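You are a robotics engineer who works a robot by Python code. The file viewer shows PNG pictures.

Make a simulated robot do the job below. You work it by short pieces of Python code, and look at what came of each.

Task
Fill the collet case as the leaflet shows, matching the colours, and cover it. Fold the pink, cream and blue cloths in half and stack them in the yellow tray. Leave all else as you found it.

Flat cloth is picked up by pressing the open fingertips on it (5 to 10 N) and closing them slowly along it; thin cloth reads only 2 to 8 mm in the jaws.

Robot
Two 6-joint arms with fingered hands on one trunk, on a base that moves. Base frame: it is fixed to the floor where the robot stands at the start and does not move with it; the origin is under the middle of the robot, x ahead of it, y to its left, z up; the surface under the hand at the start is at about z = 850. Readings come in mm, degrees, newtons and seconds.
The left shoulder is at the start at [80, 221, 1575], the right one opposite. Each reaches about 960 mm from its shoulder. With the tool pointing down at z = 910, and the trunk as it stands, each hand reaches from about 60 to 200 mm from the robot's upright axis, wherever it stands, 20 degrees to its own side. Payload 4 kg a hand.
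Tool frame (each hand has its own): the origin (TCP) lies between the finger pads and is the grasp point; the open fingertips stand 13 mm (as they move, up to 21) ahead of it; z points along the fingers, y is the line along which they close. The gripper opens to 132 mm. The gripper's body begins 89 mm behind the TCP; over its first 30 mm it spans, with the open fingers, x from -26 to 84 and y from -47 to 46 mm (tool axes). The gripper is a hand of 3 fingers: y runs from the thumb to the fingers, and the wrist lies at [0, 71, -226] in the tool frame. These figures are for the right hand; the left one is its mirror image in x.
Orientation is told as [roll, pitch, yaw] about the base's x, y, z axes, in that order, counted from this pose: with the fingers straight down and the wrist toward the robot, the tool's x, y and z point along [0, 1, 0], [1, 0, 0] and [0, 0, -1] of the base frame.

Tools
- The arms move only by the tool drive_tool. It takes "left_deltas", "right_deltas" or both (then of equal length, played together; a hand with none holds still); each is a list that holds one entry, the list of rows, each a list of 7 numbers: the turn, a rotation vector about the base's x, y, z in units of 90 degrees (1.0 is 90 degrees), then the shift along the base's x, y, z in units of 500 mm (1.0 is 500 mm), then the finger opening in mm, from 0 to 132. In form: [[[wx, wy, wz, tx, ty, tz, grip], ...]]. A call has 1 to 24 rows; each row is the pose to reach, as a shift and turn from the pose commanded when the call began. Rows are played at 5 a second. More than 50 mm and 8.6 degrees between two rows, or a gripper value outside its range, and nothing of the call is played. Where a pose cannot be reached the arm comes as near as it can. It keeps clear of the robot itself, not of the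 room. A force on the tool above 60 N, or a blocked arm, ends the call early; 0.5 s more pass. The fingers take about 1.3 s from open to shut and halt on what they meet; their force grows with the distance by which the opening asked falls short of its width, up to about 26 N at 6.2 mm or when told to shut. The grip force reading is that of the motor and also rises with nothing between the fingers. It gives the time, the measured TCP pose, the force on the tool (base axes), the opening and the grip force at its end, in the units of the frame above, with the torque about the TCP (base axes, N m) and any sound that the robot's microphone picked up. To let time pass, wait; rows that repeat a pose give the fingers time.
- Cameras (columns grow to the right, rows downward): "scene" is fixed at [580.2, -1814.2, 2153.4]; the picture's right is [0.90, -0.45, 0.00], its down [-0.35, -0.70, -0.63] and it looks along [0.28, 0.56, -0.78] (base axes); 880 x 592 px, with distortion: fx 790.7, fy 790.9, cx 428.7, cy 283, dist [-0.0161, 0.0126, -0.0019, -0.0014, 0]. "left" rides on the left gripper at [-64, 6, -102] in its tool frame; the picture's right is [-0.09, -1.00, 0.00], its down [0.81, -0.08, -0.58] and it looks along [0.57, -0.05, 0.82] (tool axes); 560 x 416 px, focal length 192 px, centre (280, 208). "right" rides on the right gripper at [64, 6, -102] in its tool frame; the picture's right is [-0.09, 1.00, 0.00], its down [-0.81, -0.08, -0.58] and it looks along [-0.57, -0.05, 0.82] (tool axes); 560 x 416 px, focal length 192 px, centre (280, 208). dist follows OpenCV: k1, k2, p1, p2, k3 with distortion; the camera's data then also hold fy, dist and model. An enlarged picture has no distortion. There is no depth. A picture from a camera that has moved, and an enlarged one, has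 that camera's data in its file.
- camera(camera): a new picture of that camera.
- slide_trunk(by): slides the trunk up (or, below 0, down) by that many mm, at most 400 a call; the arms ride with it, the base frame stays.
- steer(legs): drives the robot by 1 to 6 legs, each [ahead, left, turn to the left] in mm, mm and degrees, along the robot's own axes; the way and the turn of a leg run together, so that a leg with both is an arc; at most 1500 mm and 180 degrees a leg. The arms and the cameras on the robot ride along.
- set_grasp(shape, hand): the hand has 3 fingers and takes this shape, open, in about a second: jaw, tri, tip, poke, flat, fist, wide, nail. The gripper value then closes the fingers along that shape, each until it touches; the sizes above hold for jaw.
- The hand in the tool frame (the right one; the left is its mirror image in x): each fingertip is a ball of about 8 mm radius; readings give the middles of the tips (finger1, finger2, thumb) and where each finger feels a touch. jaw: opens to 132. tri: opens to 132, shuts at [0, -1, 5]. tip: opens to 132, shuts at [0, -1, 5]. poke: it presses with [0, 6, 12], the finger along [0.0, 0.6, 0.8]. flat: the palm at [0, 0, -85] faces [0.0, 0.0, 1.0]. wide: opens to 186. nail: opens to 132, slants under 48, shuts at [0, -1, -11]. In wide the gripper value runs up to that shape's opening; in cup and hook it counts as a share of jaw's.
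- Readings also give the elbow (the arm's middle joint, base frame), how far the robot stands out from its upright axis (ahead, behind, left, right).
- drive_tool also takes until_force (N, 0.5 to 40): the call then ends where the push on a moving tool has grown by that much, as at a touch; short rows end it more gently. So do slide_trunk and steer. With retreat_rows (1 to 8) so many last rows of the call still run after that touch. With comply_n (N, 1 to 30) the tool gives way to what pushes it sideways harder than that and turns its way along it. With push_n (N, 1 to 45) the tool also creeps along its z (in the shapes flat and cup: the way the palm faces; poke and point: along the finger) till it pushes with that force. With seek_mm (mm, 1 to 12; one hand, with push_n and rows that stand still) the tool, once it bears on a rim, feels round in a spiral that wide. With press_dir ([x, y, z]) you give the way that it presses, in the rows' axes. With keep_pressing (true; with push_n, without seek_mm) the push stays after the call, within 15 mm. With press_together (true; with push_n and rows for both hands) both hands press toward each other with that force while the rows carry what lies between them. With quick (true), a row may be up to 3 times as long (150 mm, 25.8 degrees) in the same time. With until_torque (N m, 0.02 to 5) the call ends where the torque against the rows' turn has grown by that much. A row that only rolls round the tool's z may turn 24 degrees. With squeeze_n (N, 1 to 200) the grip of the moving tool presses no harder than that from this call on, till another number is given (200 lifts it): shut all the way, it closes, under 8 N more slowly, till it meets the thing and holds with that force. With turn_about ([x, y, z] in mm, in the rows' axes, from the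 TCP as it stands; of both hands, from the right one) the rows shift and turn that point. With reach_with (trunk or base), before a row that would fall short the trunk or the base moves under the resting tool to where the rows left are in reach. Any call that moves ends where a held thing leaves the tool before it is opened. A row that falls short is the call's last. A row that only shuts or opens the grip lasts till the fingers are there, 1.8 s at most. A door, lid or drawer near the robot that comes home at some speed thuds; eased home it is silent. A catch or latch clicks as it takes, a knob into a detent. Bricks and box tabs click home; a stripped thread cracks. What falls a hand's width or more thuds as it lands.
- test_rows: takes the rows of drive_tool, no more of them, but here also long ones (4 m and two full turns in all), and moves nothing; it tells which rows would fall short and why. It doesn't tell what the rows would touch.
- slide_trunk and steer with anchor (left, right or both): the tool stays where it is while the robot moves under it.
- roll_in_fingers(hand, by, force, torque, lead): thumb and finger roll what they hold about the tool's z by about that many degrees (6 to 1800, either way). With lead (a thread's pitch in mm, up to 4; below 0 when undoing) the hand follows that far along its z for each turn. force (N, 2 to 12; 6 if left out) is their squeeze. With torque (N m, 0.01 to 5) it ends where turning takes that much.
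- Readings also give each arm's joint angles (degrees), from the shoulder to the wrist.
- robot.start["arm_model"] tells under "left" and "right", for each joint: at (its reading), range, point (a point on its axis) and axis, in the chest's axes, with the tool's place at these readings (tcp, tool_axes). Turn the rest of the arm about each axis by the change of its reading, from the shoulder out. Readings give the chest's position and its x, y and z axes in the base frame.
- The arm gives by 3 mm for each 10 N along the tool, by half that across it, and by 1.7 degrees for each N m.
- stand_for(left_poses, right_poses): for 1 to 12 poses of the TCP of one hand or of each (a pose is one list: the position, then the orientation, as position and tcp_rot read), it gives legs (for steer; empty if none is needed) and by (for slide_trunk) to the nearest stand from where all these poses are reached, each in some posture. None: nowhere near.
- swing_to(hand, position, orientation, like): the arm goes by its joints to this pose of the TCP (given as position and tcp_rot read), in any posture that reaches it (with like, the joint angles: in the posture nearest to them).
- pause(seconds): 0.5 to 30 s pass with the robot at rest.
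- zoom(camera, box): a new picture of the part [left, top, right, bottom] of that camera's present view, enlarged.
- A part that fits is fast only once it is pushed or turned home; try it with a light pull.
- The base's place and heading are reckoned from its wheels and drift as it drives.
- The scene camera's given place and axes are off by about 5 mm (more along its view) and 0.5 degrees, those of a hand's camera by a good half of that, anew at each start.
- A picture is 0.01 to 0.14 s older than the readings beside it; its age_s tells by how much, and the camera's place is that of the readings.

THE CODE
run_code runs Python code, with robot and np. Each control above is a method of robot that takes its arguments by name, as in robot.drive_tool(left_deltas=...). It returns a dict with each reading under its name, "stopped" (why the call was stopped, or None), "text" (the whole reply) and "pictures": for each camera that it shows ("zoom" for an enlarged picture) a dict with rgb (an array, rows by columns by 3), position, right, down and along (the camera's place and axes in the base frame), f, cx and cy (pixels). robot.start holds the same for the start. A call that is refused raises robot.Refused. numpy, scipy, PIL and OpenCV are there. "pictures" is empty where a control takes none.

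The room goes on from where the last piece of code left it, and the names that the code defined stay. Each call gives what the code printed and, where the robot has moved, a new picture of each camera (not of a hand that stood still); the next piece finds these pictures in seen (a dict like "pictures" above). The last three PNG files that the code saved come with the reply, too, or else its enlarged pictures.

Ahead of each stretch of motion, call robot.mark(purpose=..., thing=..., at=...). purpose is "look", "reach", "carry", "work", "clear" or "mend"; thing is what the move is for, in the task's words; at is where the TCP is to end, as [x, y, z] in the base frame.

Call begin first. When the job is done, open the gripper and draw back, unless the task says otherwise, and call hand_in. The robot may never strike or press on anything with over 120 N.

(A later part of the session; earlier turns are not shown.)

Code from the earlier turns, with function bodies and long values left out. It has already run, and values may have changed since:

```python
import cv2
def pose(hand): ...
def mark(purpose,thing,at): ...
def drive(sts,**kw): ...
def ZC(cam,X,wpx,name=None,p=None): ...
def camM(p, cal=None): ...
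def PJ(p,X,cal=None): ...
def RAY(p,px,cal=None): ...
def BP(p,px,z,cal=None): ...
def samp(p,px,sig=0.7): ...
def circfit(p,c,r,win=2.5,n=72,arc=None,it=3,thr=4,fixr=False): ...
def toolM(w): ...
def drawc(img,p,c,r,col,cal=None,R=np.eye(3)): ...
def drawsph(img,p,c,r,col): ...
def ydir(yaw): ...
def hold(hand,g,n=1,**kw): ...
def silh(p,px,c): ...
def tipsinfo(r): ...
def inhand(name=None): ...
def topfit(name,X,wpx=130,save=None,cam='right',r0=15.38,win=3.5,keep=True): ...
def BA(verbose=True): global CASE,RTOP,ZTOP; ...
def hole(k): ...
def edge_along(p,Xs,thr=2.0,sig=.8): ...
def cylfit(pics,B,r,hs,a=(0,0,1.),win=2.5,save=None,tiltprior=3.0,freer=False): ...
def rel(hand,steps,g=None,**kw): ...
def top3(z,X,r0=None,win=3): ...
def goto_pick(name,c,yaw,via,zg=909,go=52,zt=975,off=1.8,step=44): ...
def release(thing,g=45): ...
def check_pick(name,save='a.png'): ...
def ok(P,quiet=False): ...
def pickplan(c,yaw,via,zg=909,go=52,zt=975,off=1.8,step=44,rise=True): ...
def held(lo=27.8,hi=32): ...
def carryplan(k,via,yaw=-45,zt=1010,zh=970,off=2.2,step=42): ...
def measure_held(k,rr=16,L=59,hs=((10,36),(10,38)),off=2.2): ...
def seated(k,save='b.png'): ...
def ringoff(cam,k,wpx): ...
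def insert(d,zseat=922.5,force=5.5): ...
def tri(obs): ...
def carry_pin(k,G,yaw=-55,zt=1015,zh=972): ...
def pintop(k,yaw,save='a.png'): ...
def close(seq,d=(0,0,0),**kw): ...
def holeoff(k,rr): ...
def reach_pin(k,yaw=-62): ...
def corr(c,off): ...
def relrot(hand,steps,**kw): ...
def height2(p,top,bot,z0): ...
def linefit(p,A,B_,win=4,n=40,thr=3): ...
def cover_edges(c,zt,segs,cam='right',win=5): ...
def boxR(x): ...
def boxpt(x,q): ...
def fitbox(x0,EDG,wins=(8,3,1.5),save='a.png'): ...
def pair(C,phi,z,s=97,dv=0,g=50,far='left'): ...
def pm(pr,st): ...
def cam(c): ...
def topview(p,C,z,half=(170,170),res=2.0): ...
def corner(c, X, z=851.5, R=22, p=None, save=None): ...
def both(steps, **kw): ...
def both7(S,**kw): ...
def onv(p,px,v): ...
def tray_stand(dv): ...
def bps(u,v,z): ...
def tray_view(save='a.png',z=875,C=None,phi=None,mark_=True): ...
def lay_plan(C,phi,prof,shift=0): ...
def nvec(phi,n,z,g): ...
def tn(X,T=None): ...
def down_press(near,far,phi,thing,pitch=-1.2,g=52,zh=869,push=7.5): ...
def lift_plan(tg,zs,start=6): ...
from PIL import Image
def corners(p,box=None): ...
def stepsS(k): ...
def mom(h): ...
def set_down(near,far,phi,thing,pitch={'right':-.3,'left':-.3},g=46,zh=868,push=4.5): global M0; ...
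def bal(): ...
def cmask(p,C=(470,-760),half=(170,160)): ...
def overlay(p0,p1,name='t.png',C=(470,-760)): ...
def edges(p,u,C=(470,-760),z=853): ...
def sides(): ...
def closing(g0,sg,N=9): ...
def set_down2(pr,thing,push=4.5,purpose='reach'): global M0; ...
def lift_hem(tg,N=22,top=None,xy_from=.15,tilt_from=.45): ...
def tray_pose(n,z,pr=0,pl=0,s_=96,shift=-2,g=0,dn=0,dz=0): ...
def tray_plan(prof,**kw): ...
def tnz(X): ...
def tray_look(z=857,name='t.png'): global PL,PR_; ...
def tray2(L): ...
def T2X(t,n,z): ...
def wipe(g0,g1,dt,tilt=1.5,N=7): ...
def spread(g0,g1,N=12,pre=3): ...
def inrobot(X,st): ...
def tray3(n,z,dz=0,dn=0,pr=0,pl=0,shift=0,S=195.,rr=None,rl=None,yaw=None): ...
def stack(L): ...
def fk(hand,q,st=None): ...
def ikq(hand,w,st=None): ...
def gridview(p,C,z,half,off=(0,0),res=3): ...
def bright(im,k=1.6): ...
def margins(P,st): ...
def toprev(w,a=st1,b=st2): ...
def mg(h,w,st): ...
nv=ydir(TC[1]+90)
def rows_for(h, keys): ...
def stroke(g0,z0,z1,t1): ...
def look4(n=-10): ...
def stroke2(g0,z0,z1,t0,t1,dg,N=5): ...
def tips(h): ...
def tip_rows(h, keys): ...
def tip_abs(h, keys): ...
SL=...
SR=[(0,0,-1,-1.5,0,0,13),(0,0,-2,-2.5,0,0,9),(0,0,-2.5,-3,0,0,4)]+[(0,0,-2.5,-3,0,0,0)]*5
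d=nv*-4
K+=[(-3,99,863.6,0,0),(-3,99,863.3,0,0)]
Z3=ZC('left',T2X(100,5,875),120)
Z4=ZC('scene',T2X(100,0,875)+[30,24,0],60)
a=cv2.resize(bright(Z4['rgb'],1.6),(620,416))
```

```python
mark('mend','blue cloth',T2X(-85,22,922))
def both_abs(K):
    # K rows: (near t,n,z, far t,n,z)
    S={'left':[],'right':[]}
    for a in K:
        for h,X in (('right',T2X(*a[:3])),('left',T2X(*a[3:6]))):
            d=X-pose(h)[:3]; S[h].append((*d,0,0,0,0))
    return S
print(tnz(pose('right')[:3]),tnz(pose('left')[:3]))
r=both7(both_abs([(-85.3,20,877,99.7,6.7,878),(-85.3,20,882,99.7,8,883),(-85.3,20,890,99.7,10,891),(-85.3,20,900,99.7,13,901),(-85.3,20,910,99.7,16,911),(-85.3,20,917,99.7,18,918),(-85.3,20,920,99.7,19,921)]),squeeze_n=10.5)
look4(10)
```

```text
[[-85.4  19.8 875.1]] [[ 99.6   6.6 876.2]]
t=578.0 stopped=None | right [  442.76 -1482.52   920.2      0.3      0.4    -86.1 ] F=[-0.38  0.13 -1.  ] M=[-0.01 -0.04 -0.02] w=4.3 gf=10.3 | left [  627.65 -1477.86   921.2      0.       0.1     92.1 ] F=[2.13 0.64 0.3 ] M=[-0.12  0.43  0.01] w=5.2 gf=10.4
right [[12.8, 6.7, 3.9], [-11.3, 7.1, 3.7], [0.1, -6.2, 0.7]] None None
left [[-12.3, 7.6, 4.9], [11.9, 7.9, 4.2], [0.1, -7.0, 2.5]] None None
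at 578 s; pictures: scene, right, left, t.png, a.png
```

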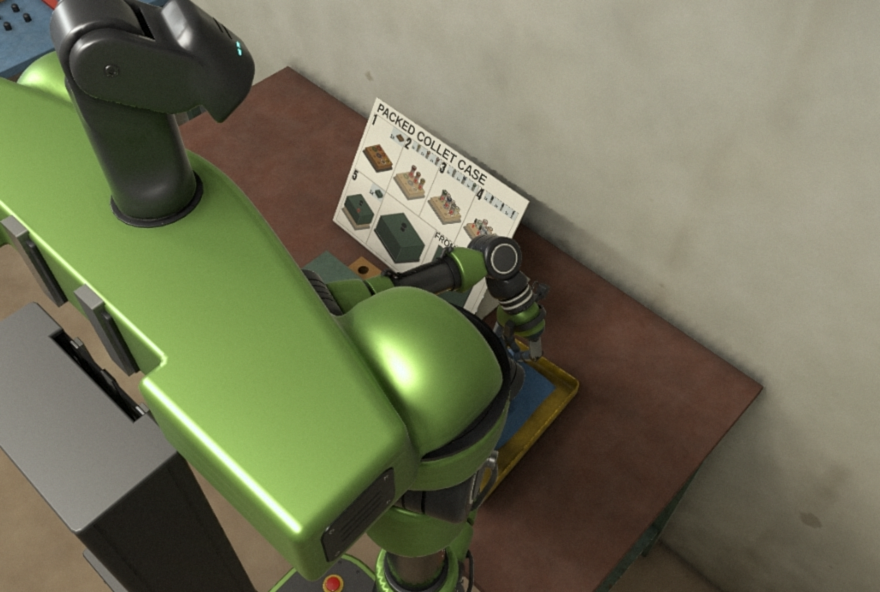

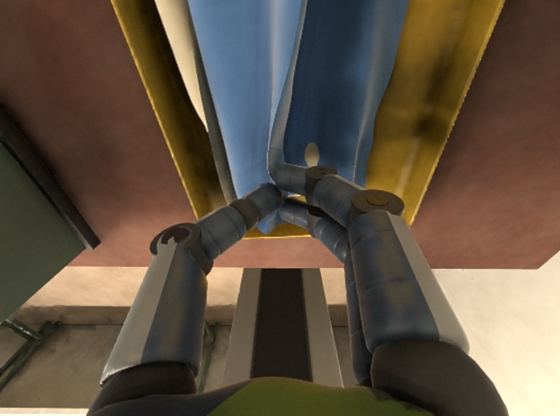

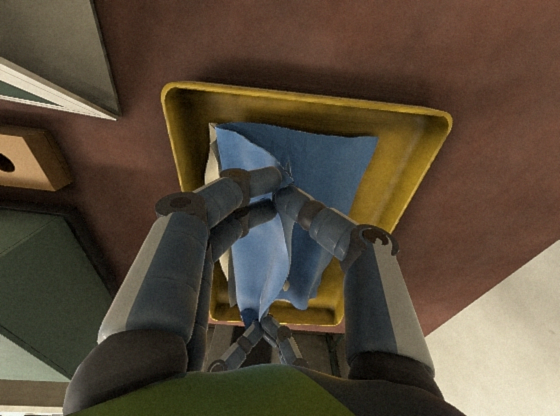

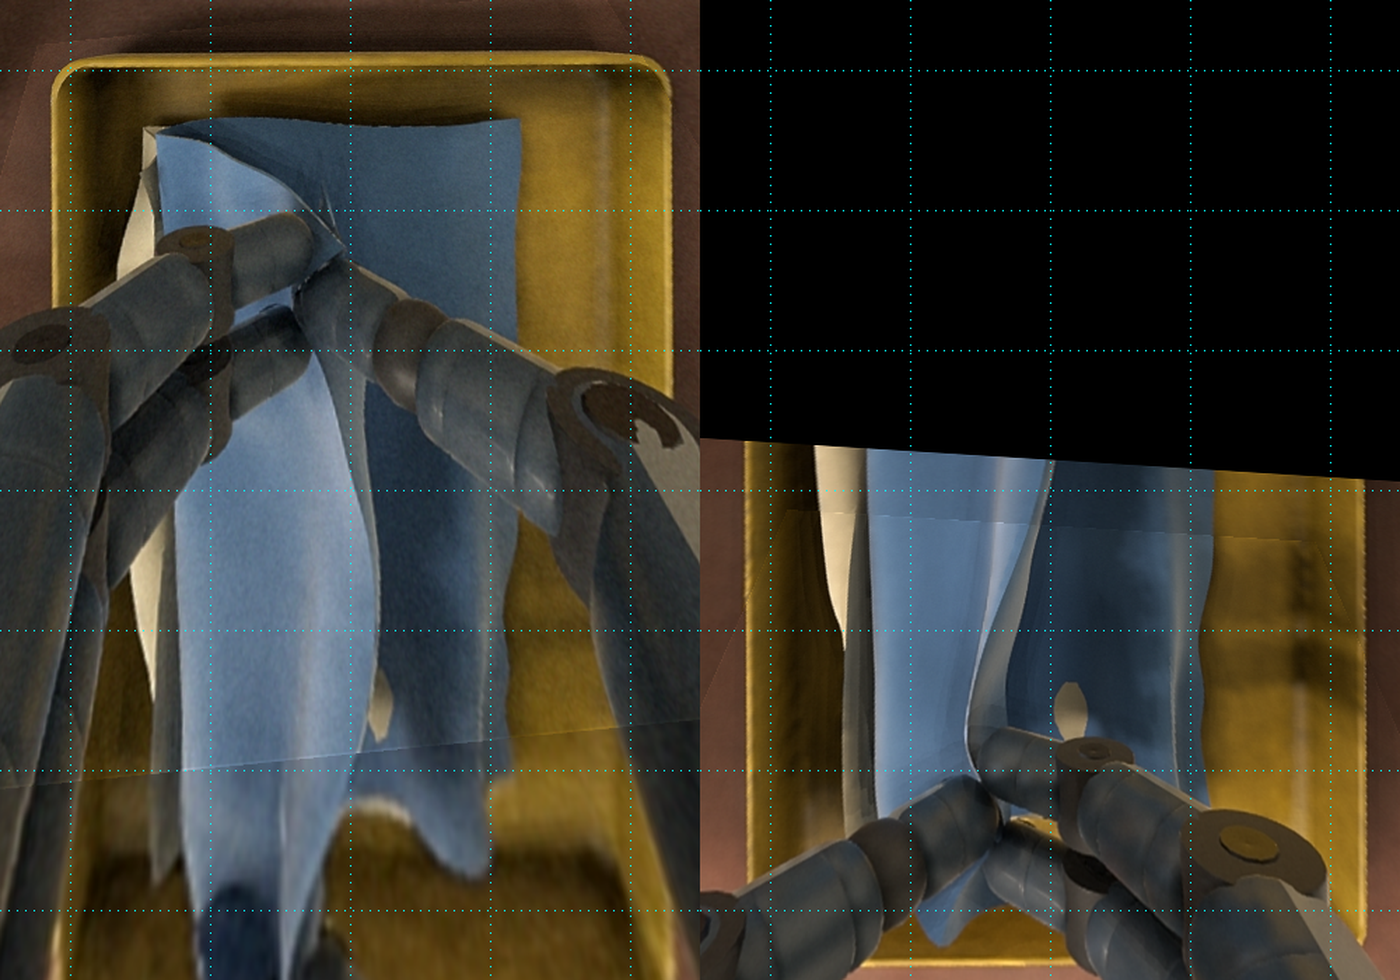

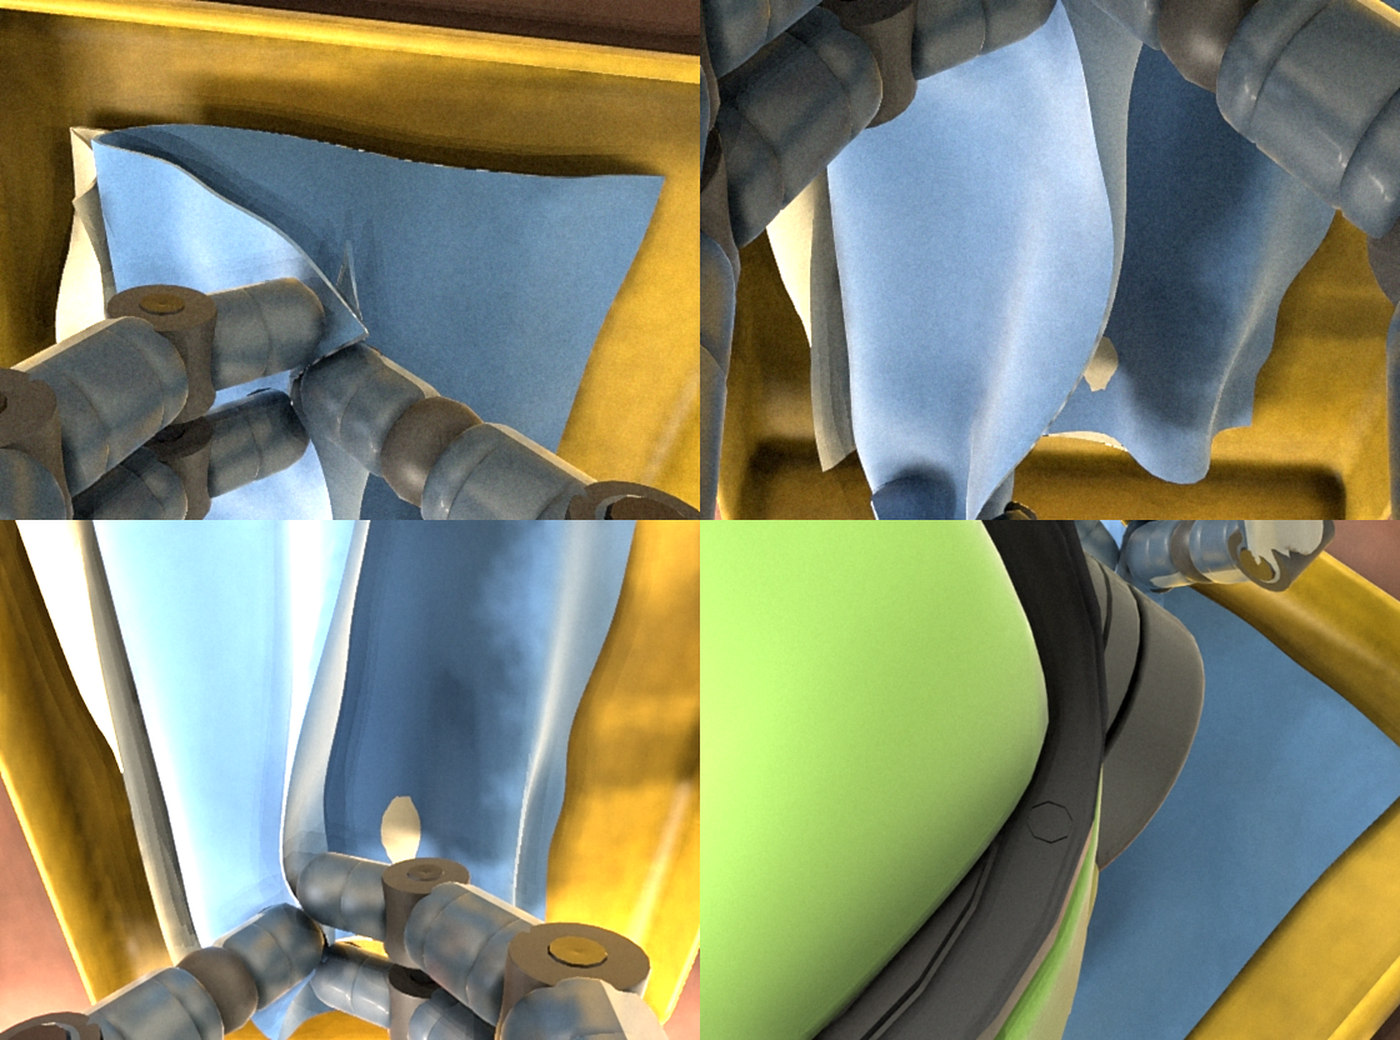

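```python
Z1=ZC('left',pose('left')[:3]+[0,0,-3],70); Z2=ZC('right',pose('right')[:3]+[0,0,-3],70); Z3=ZC('left',pose('right')[:3]+[0,0,-10],60); Z4=ZC('scene',pose('left')[:3]+[30,24,-8],50)
a=cv2.resize(bright(Z4['rgb'],1.6),(620,416))[:,30:590]
Image.fromarray(np.vstack([np.hstack([bright(Z1['rgb'],1.8),bright(Z2['rgb'],2.0)]),np.hstack([bright(Z3['rgb'],1.8),a])])).save('a.png')
```

```text
at 578 s; pictures: a.png
```

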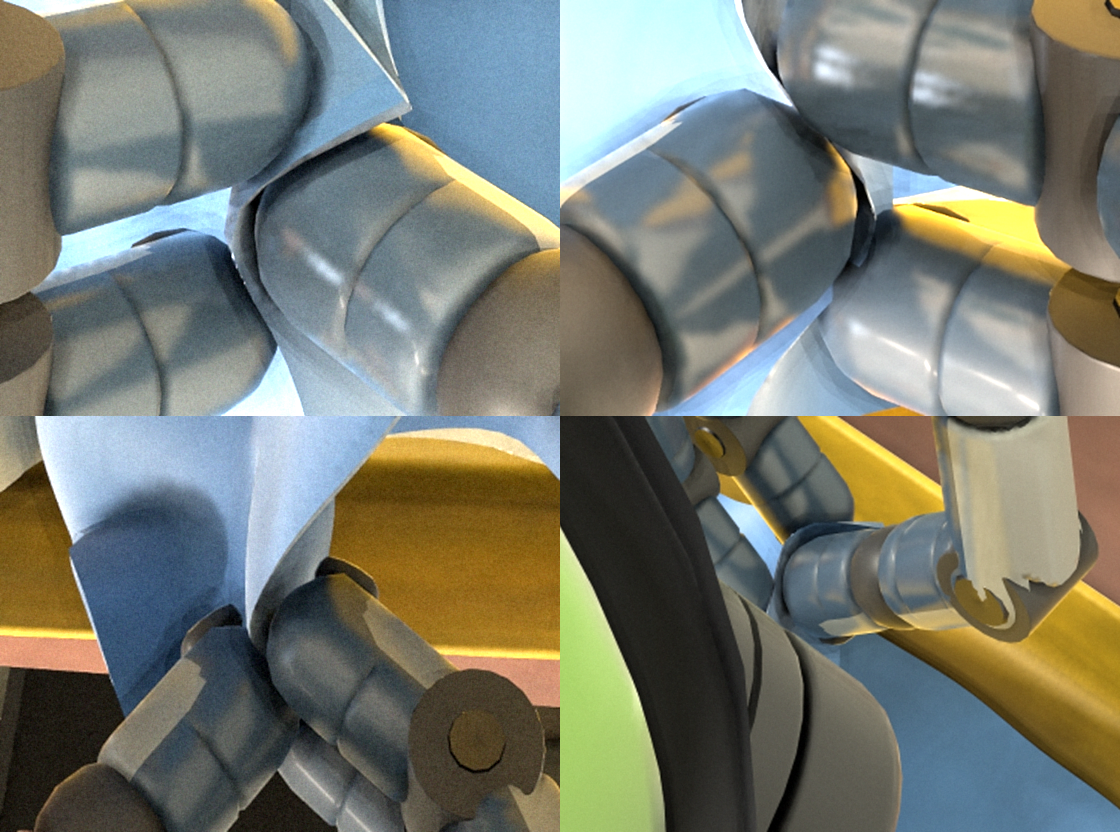

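```python
mark('work','fold blue cloth',T2X(-88,0,915))
r=both7(both_abs([(-85.6,18,920,100,16,921),(-86.2,13.5,919.5,100.3,10,920),(-86.9,8,918,100.6,3,918.5),(-87.5,3,916.5,100.9,-3.5,917),(-88,0,916,101,-7,916)]))
look4(0)
```

```text
t=579.5 stopped=None | right [  439.87 -1503.2    915.8      0.3      0.5    -86.1 ] F=[ 0.39  1.13 -0.5 ] M=[-0.16  0.06  0.02] w=4.3 gf=9.9 | left [  628.6  -1503.36   916.4      0.       0.1     92.1 ] F=[2.36 1.94 1.3 ] M=[-0.28  0.49  0.  ] w=5.2 gf=10.5
right [[12.8, 6.7, 3.9], [-11.3, 7.1, 3.7], [0.1, -6.2, 0.7]] None None
left [[-12.3, 7.6, 4.9], [11.9, 7.9, 4.2], [0.1, -7.0, 2.5]] None None
at 580 s; pictures: scene, right, left, t.png, a.png
```

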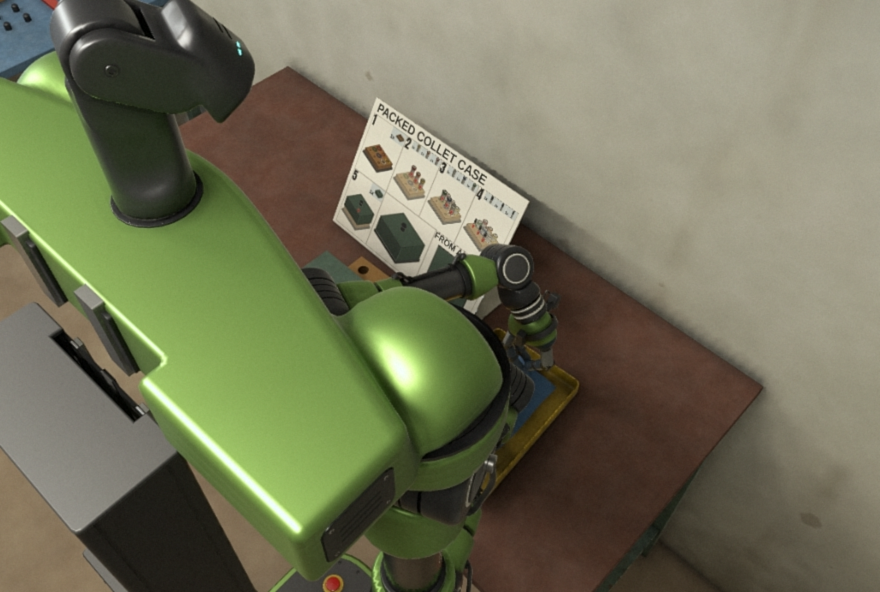

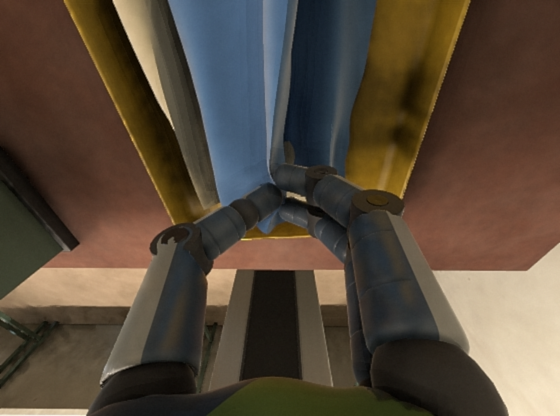

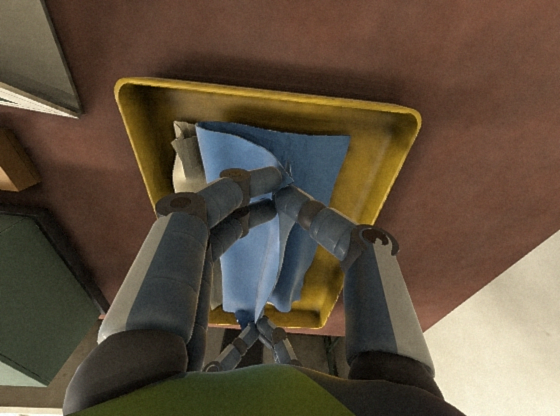

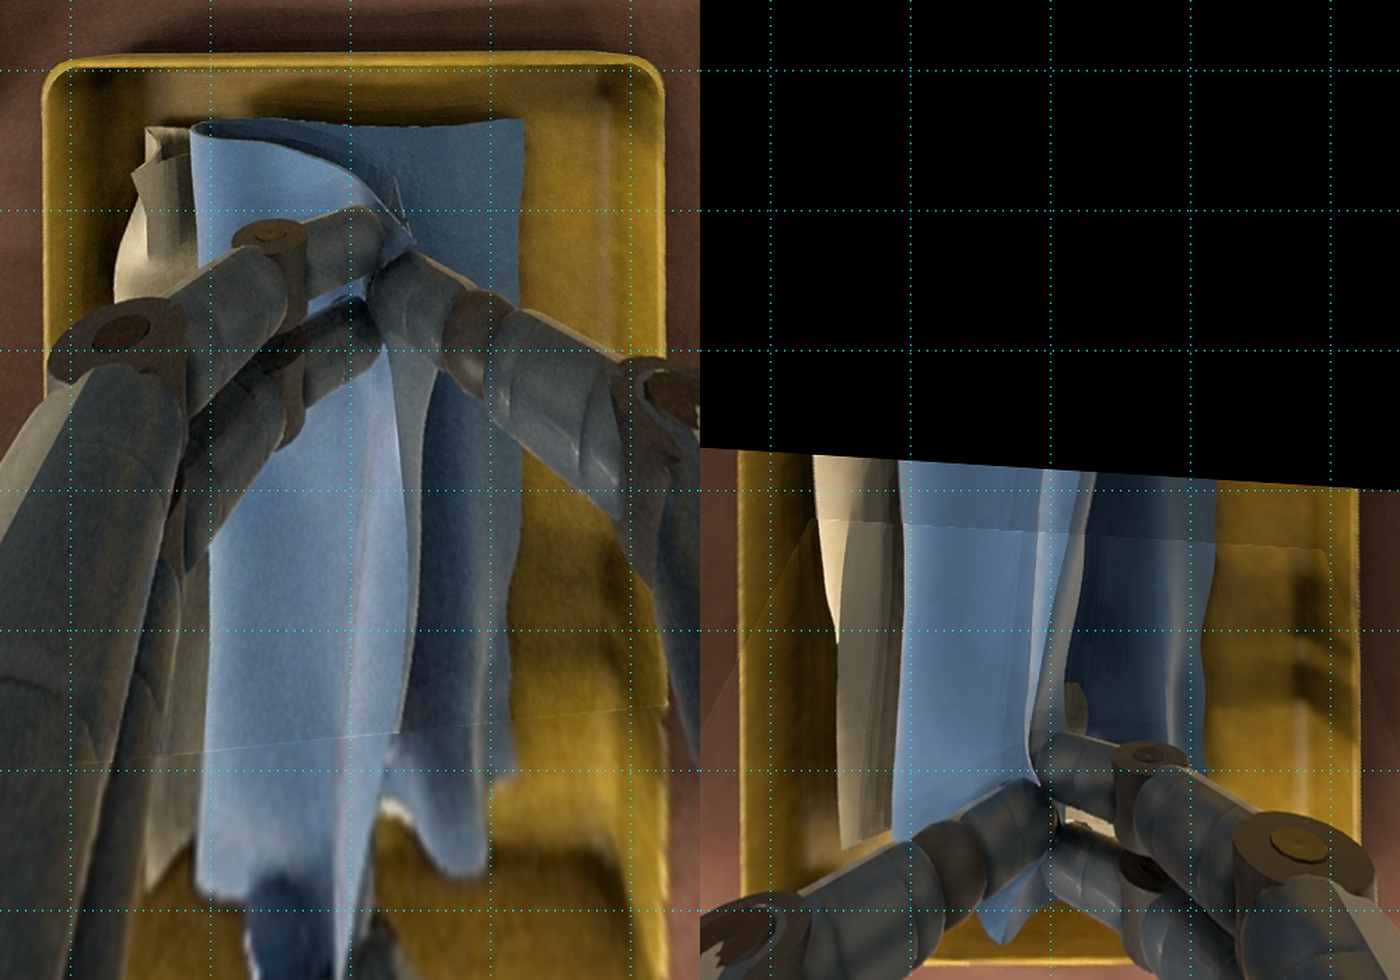

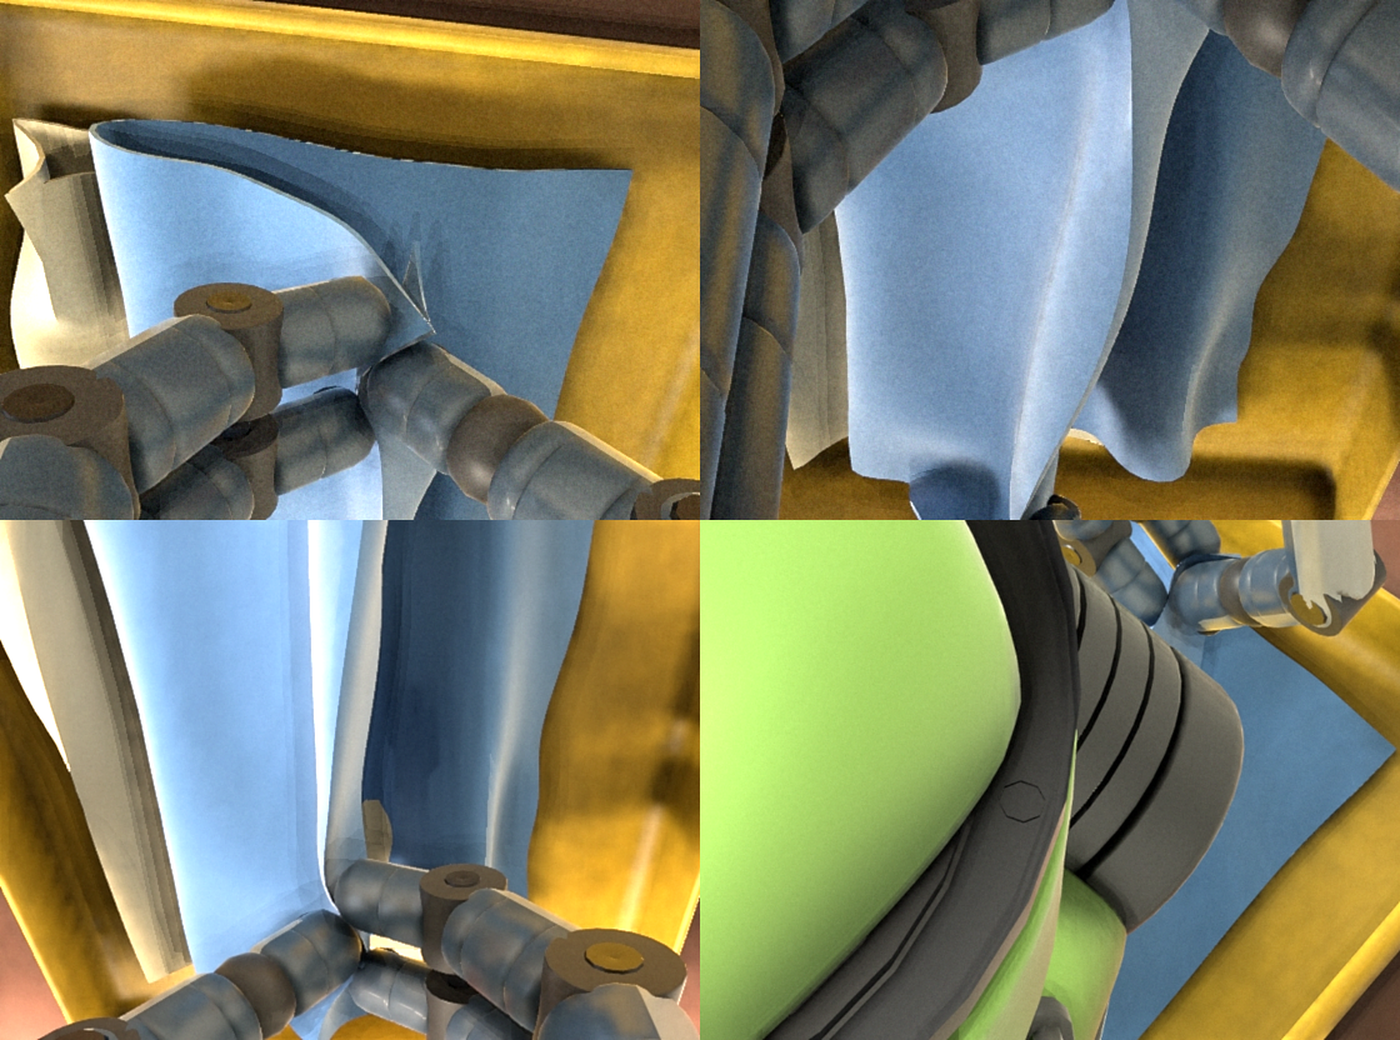

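```python
mark('clear','blue cloth',T2X(-88,-5,950))
rows=[(0,0,0,0,0,0,25),(0,0,0,0,0,0,50),(0,0,3,0,0,0,55),(0,0,12,0,0,0,55),(0,0,24,0,0,0,55),(0,0,30,0,0,0,55)]
r=both7({'left':rows,'right':rows})
look4(-10)
```

```text
t=582.5 stopped=None | right [  439.87 -1503.2    945.7      0.3      0.4    -86.1 ] F=[-0.09  0.35 -0.6 ] M=[-0.06 -0.01  0.  ] w=54.7 gf=0.1 | left [  628.98 -1503.17   945.7      0.       0.1     92.1 ] F=[1.75 0.77 0.8 ] M=[-0.11  0.36  0.02] w=54.5 gf=0.0
right [[11.8, 35.6, 5.5], [-12.0, 35.4, 5.7], [-0.3, -36.5, 3.7]] None None
left [[-11.6, 34.5, 5.0], [12.3, 35.5, 4.6], [0.6, -35.6, 3.7]] None None
at 582 s; pictures: scene, right, left, t.png, a.png
```

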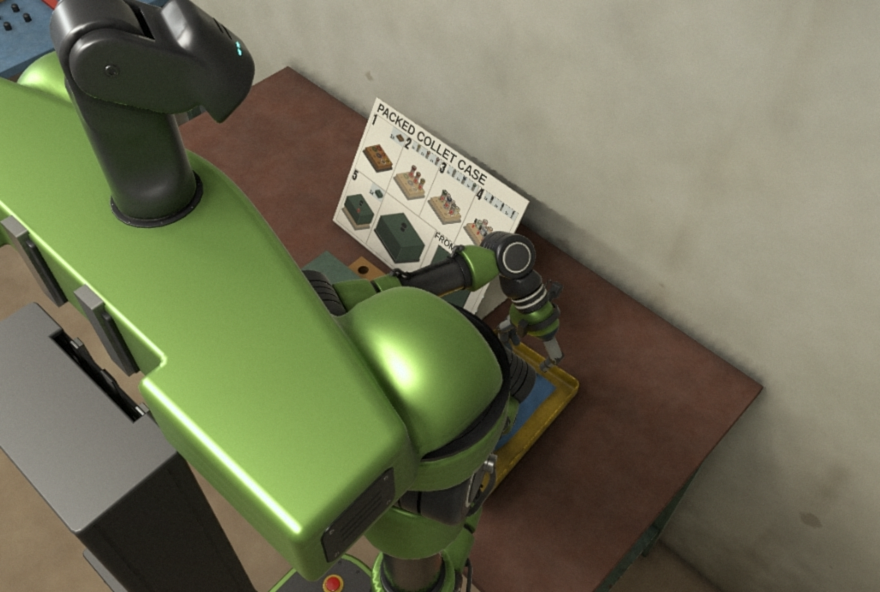

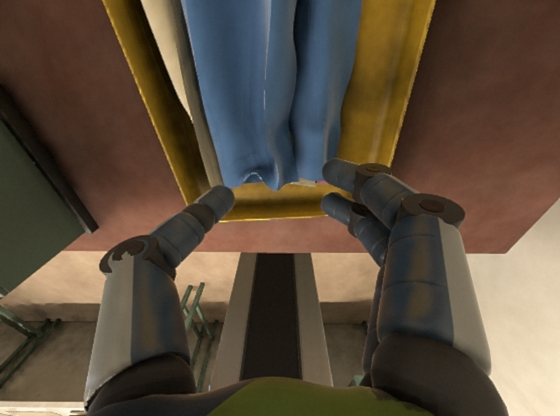

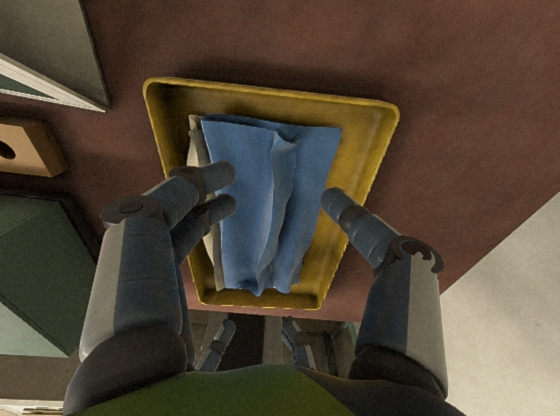

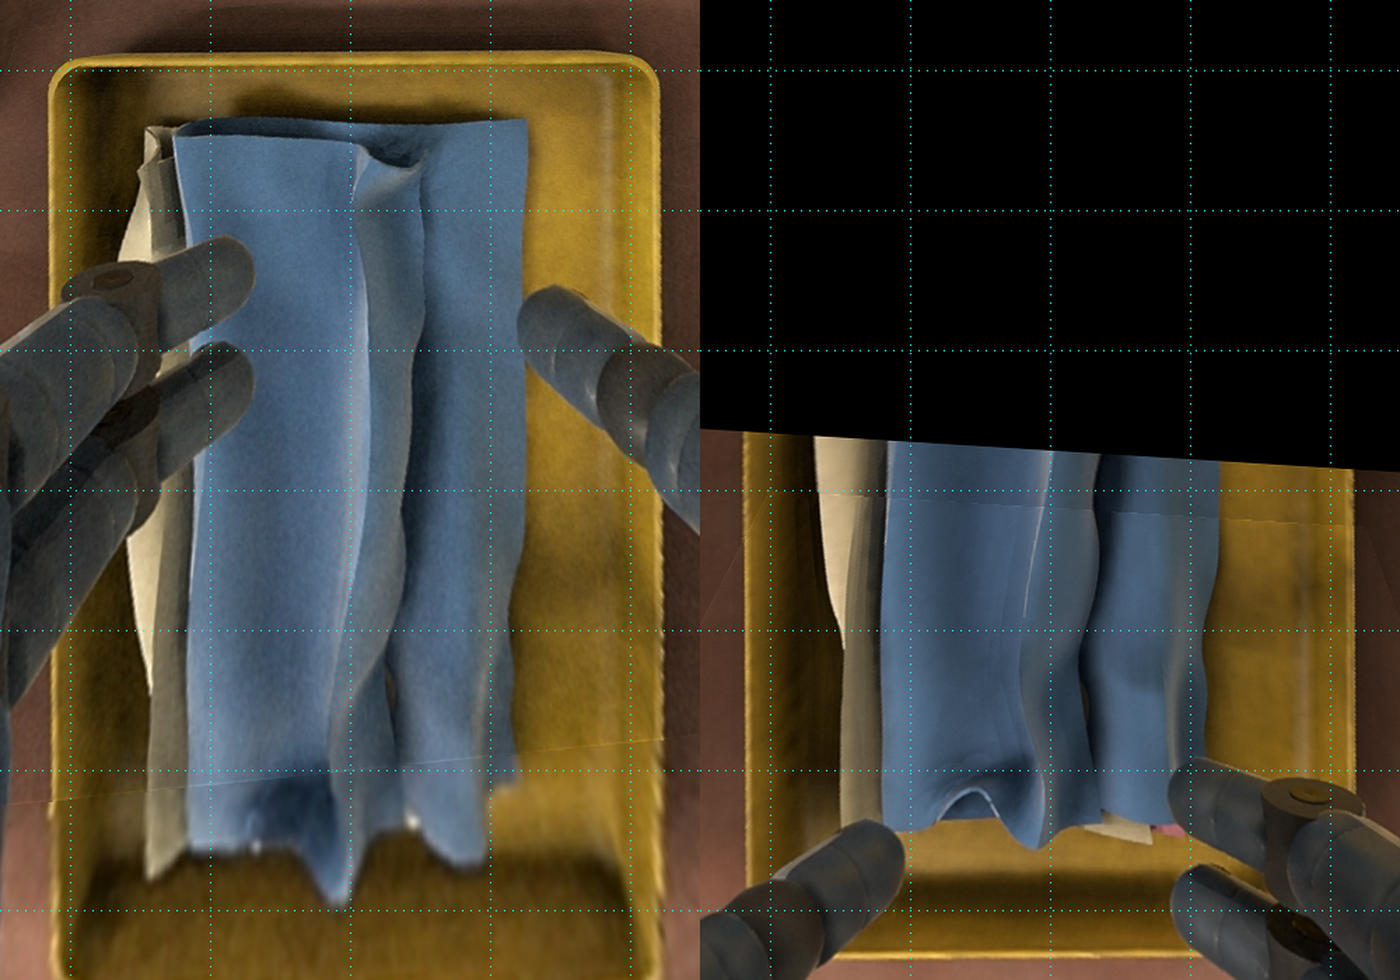

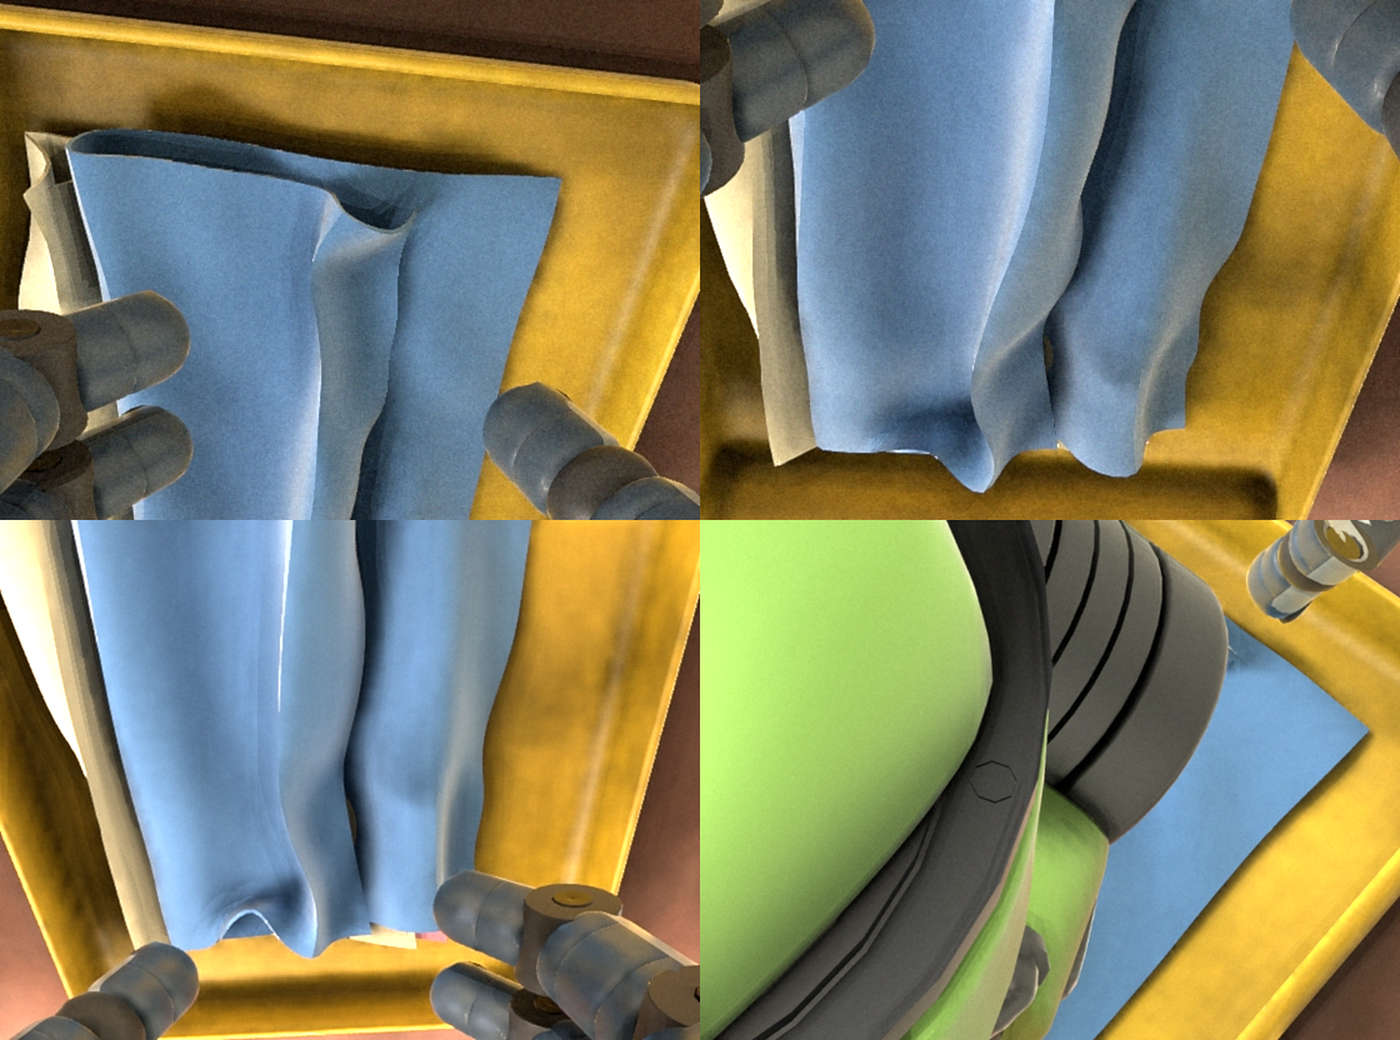

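```python
mark('reach','blue cloth top hem',T2X(-87,14,874))
print(tips('left'),tips('right'))
S={'left':tip_abs('left',[(-39,101,928,0,48),(-30,101,915,0,38),(-21,100,900,0,30),(-16,100,886,-.5,23),(-15,100,875,-1,23),(-15,100,867,-1,23),(-15,100,863,-1,23),(-15,100,861.3,-1,23),(-15,100,861.3,-1,23)]),
   'right':tip_abs('right',[(-31,-87,928,0,48),(-21,-87,915,0,38),(-11,-87,900,0,30),(-5,-87,886,-.5,23),(-4,-87,875,-1,23),(-4,-87,867,-1,23),(-4,-87,863,-1,23),(-4,-87,861,-1,23),(-4,-87,861,-1,23)])}
M0={h:mom(h) for h in ('left','right')}
r=both7(S); bal(); print(tips('left'));print(tips('right')); look4(0)
```

```text
[[112.4  27.8 940.6]
 [ 88.4  28.8 941. ]
 [100.3 -42.3 942.1]] [[-75.2 -35.3 940. ]
 [-99.  -35.9 939.7]
 [-89.7  36.4 942.3]]
t=585.0 stopped=stopped in row 9 (right hand): the held thing left the tool; the commanded pose is now the measured one | right [  438.79 -1487.29   875.       0.2     -0.8    -86.1 ] F=[0.04 1.04 0.8 ] M=[-0.15  0.01  0.04] w=23.2 gf=0.0 | left [  628.24 -1491.81   874.2      0.1      0.8     92.  ] F=[2.45 1.9  2.7 ] M=[-0.21  0.41  0.01] w=15.5 gf=4.7
right [[12.3, 19.4, 4.5], [-11.6, 17.2, 5.1], [-0.8, -20.3, 3.9]] None None
left [[-12.1, 14.1, 3.4], [10.9, 13.3, 4.0], [0.4, -12.2, 2.2]] None None
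['stopped in row 9 (right hand): the held thing left the tool; the commanded pose is now the measured one']
left press 1.9 N, acts at -53 mm (left of TCP) Fv 1.9
right press 1.4 N, acts at -70 mm (left of TCP) Fv 1.0
[[112.6  18.7 870.6]
 [ 89.6  17.9 870. ]
 [100.1  -7.5 872.2]]
[[-75.8  -3.2 870.8]
 [-99.7  -1.8 870.1]
 [-90.2  36.  870.8]]
at 585 s; pictures: scene, right, left, t.png, a.png
```

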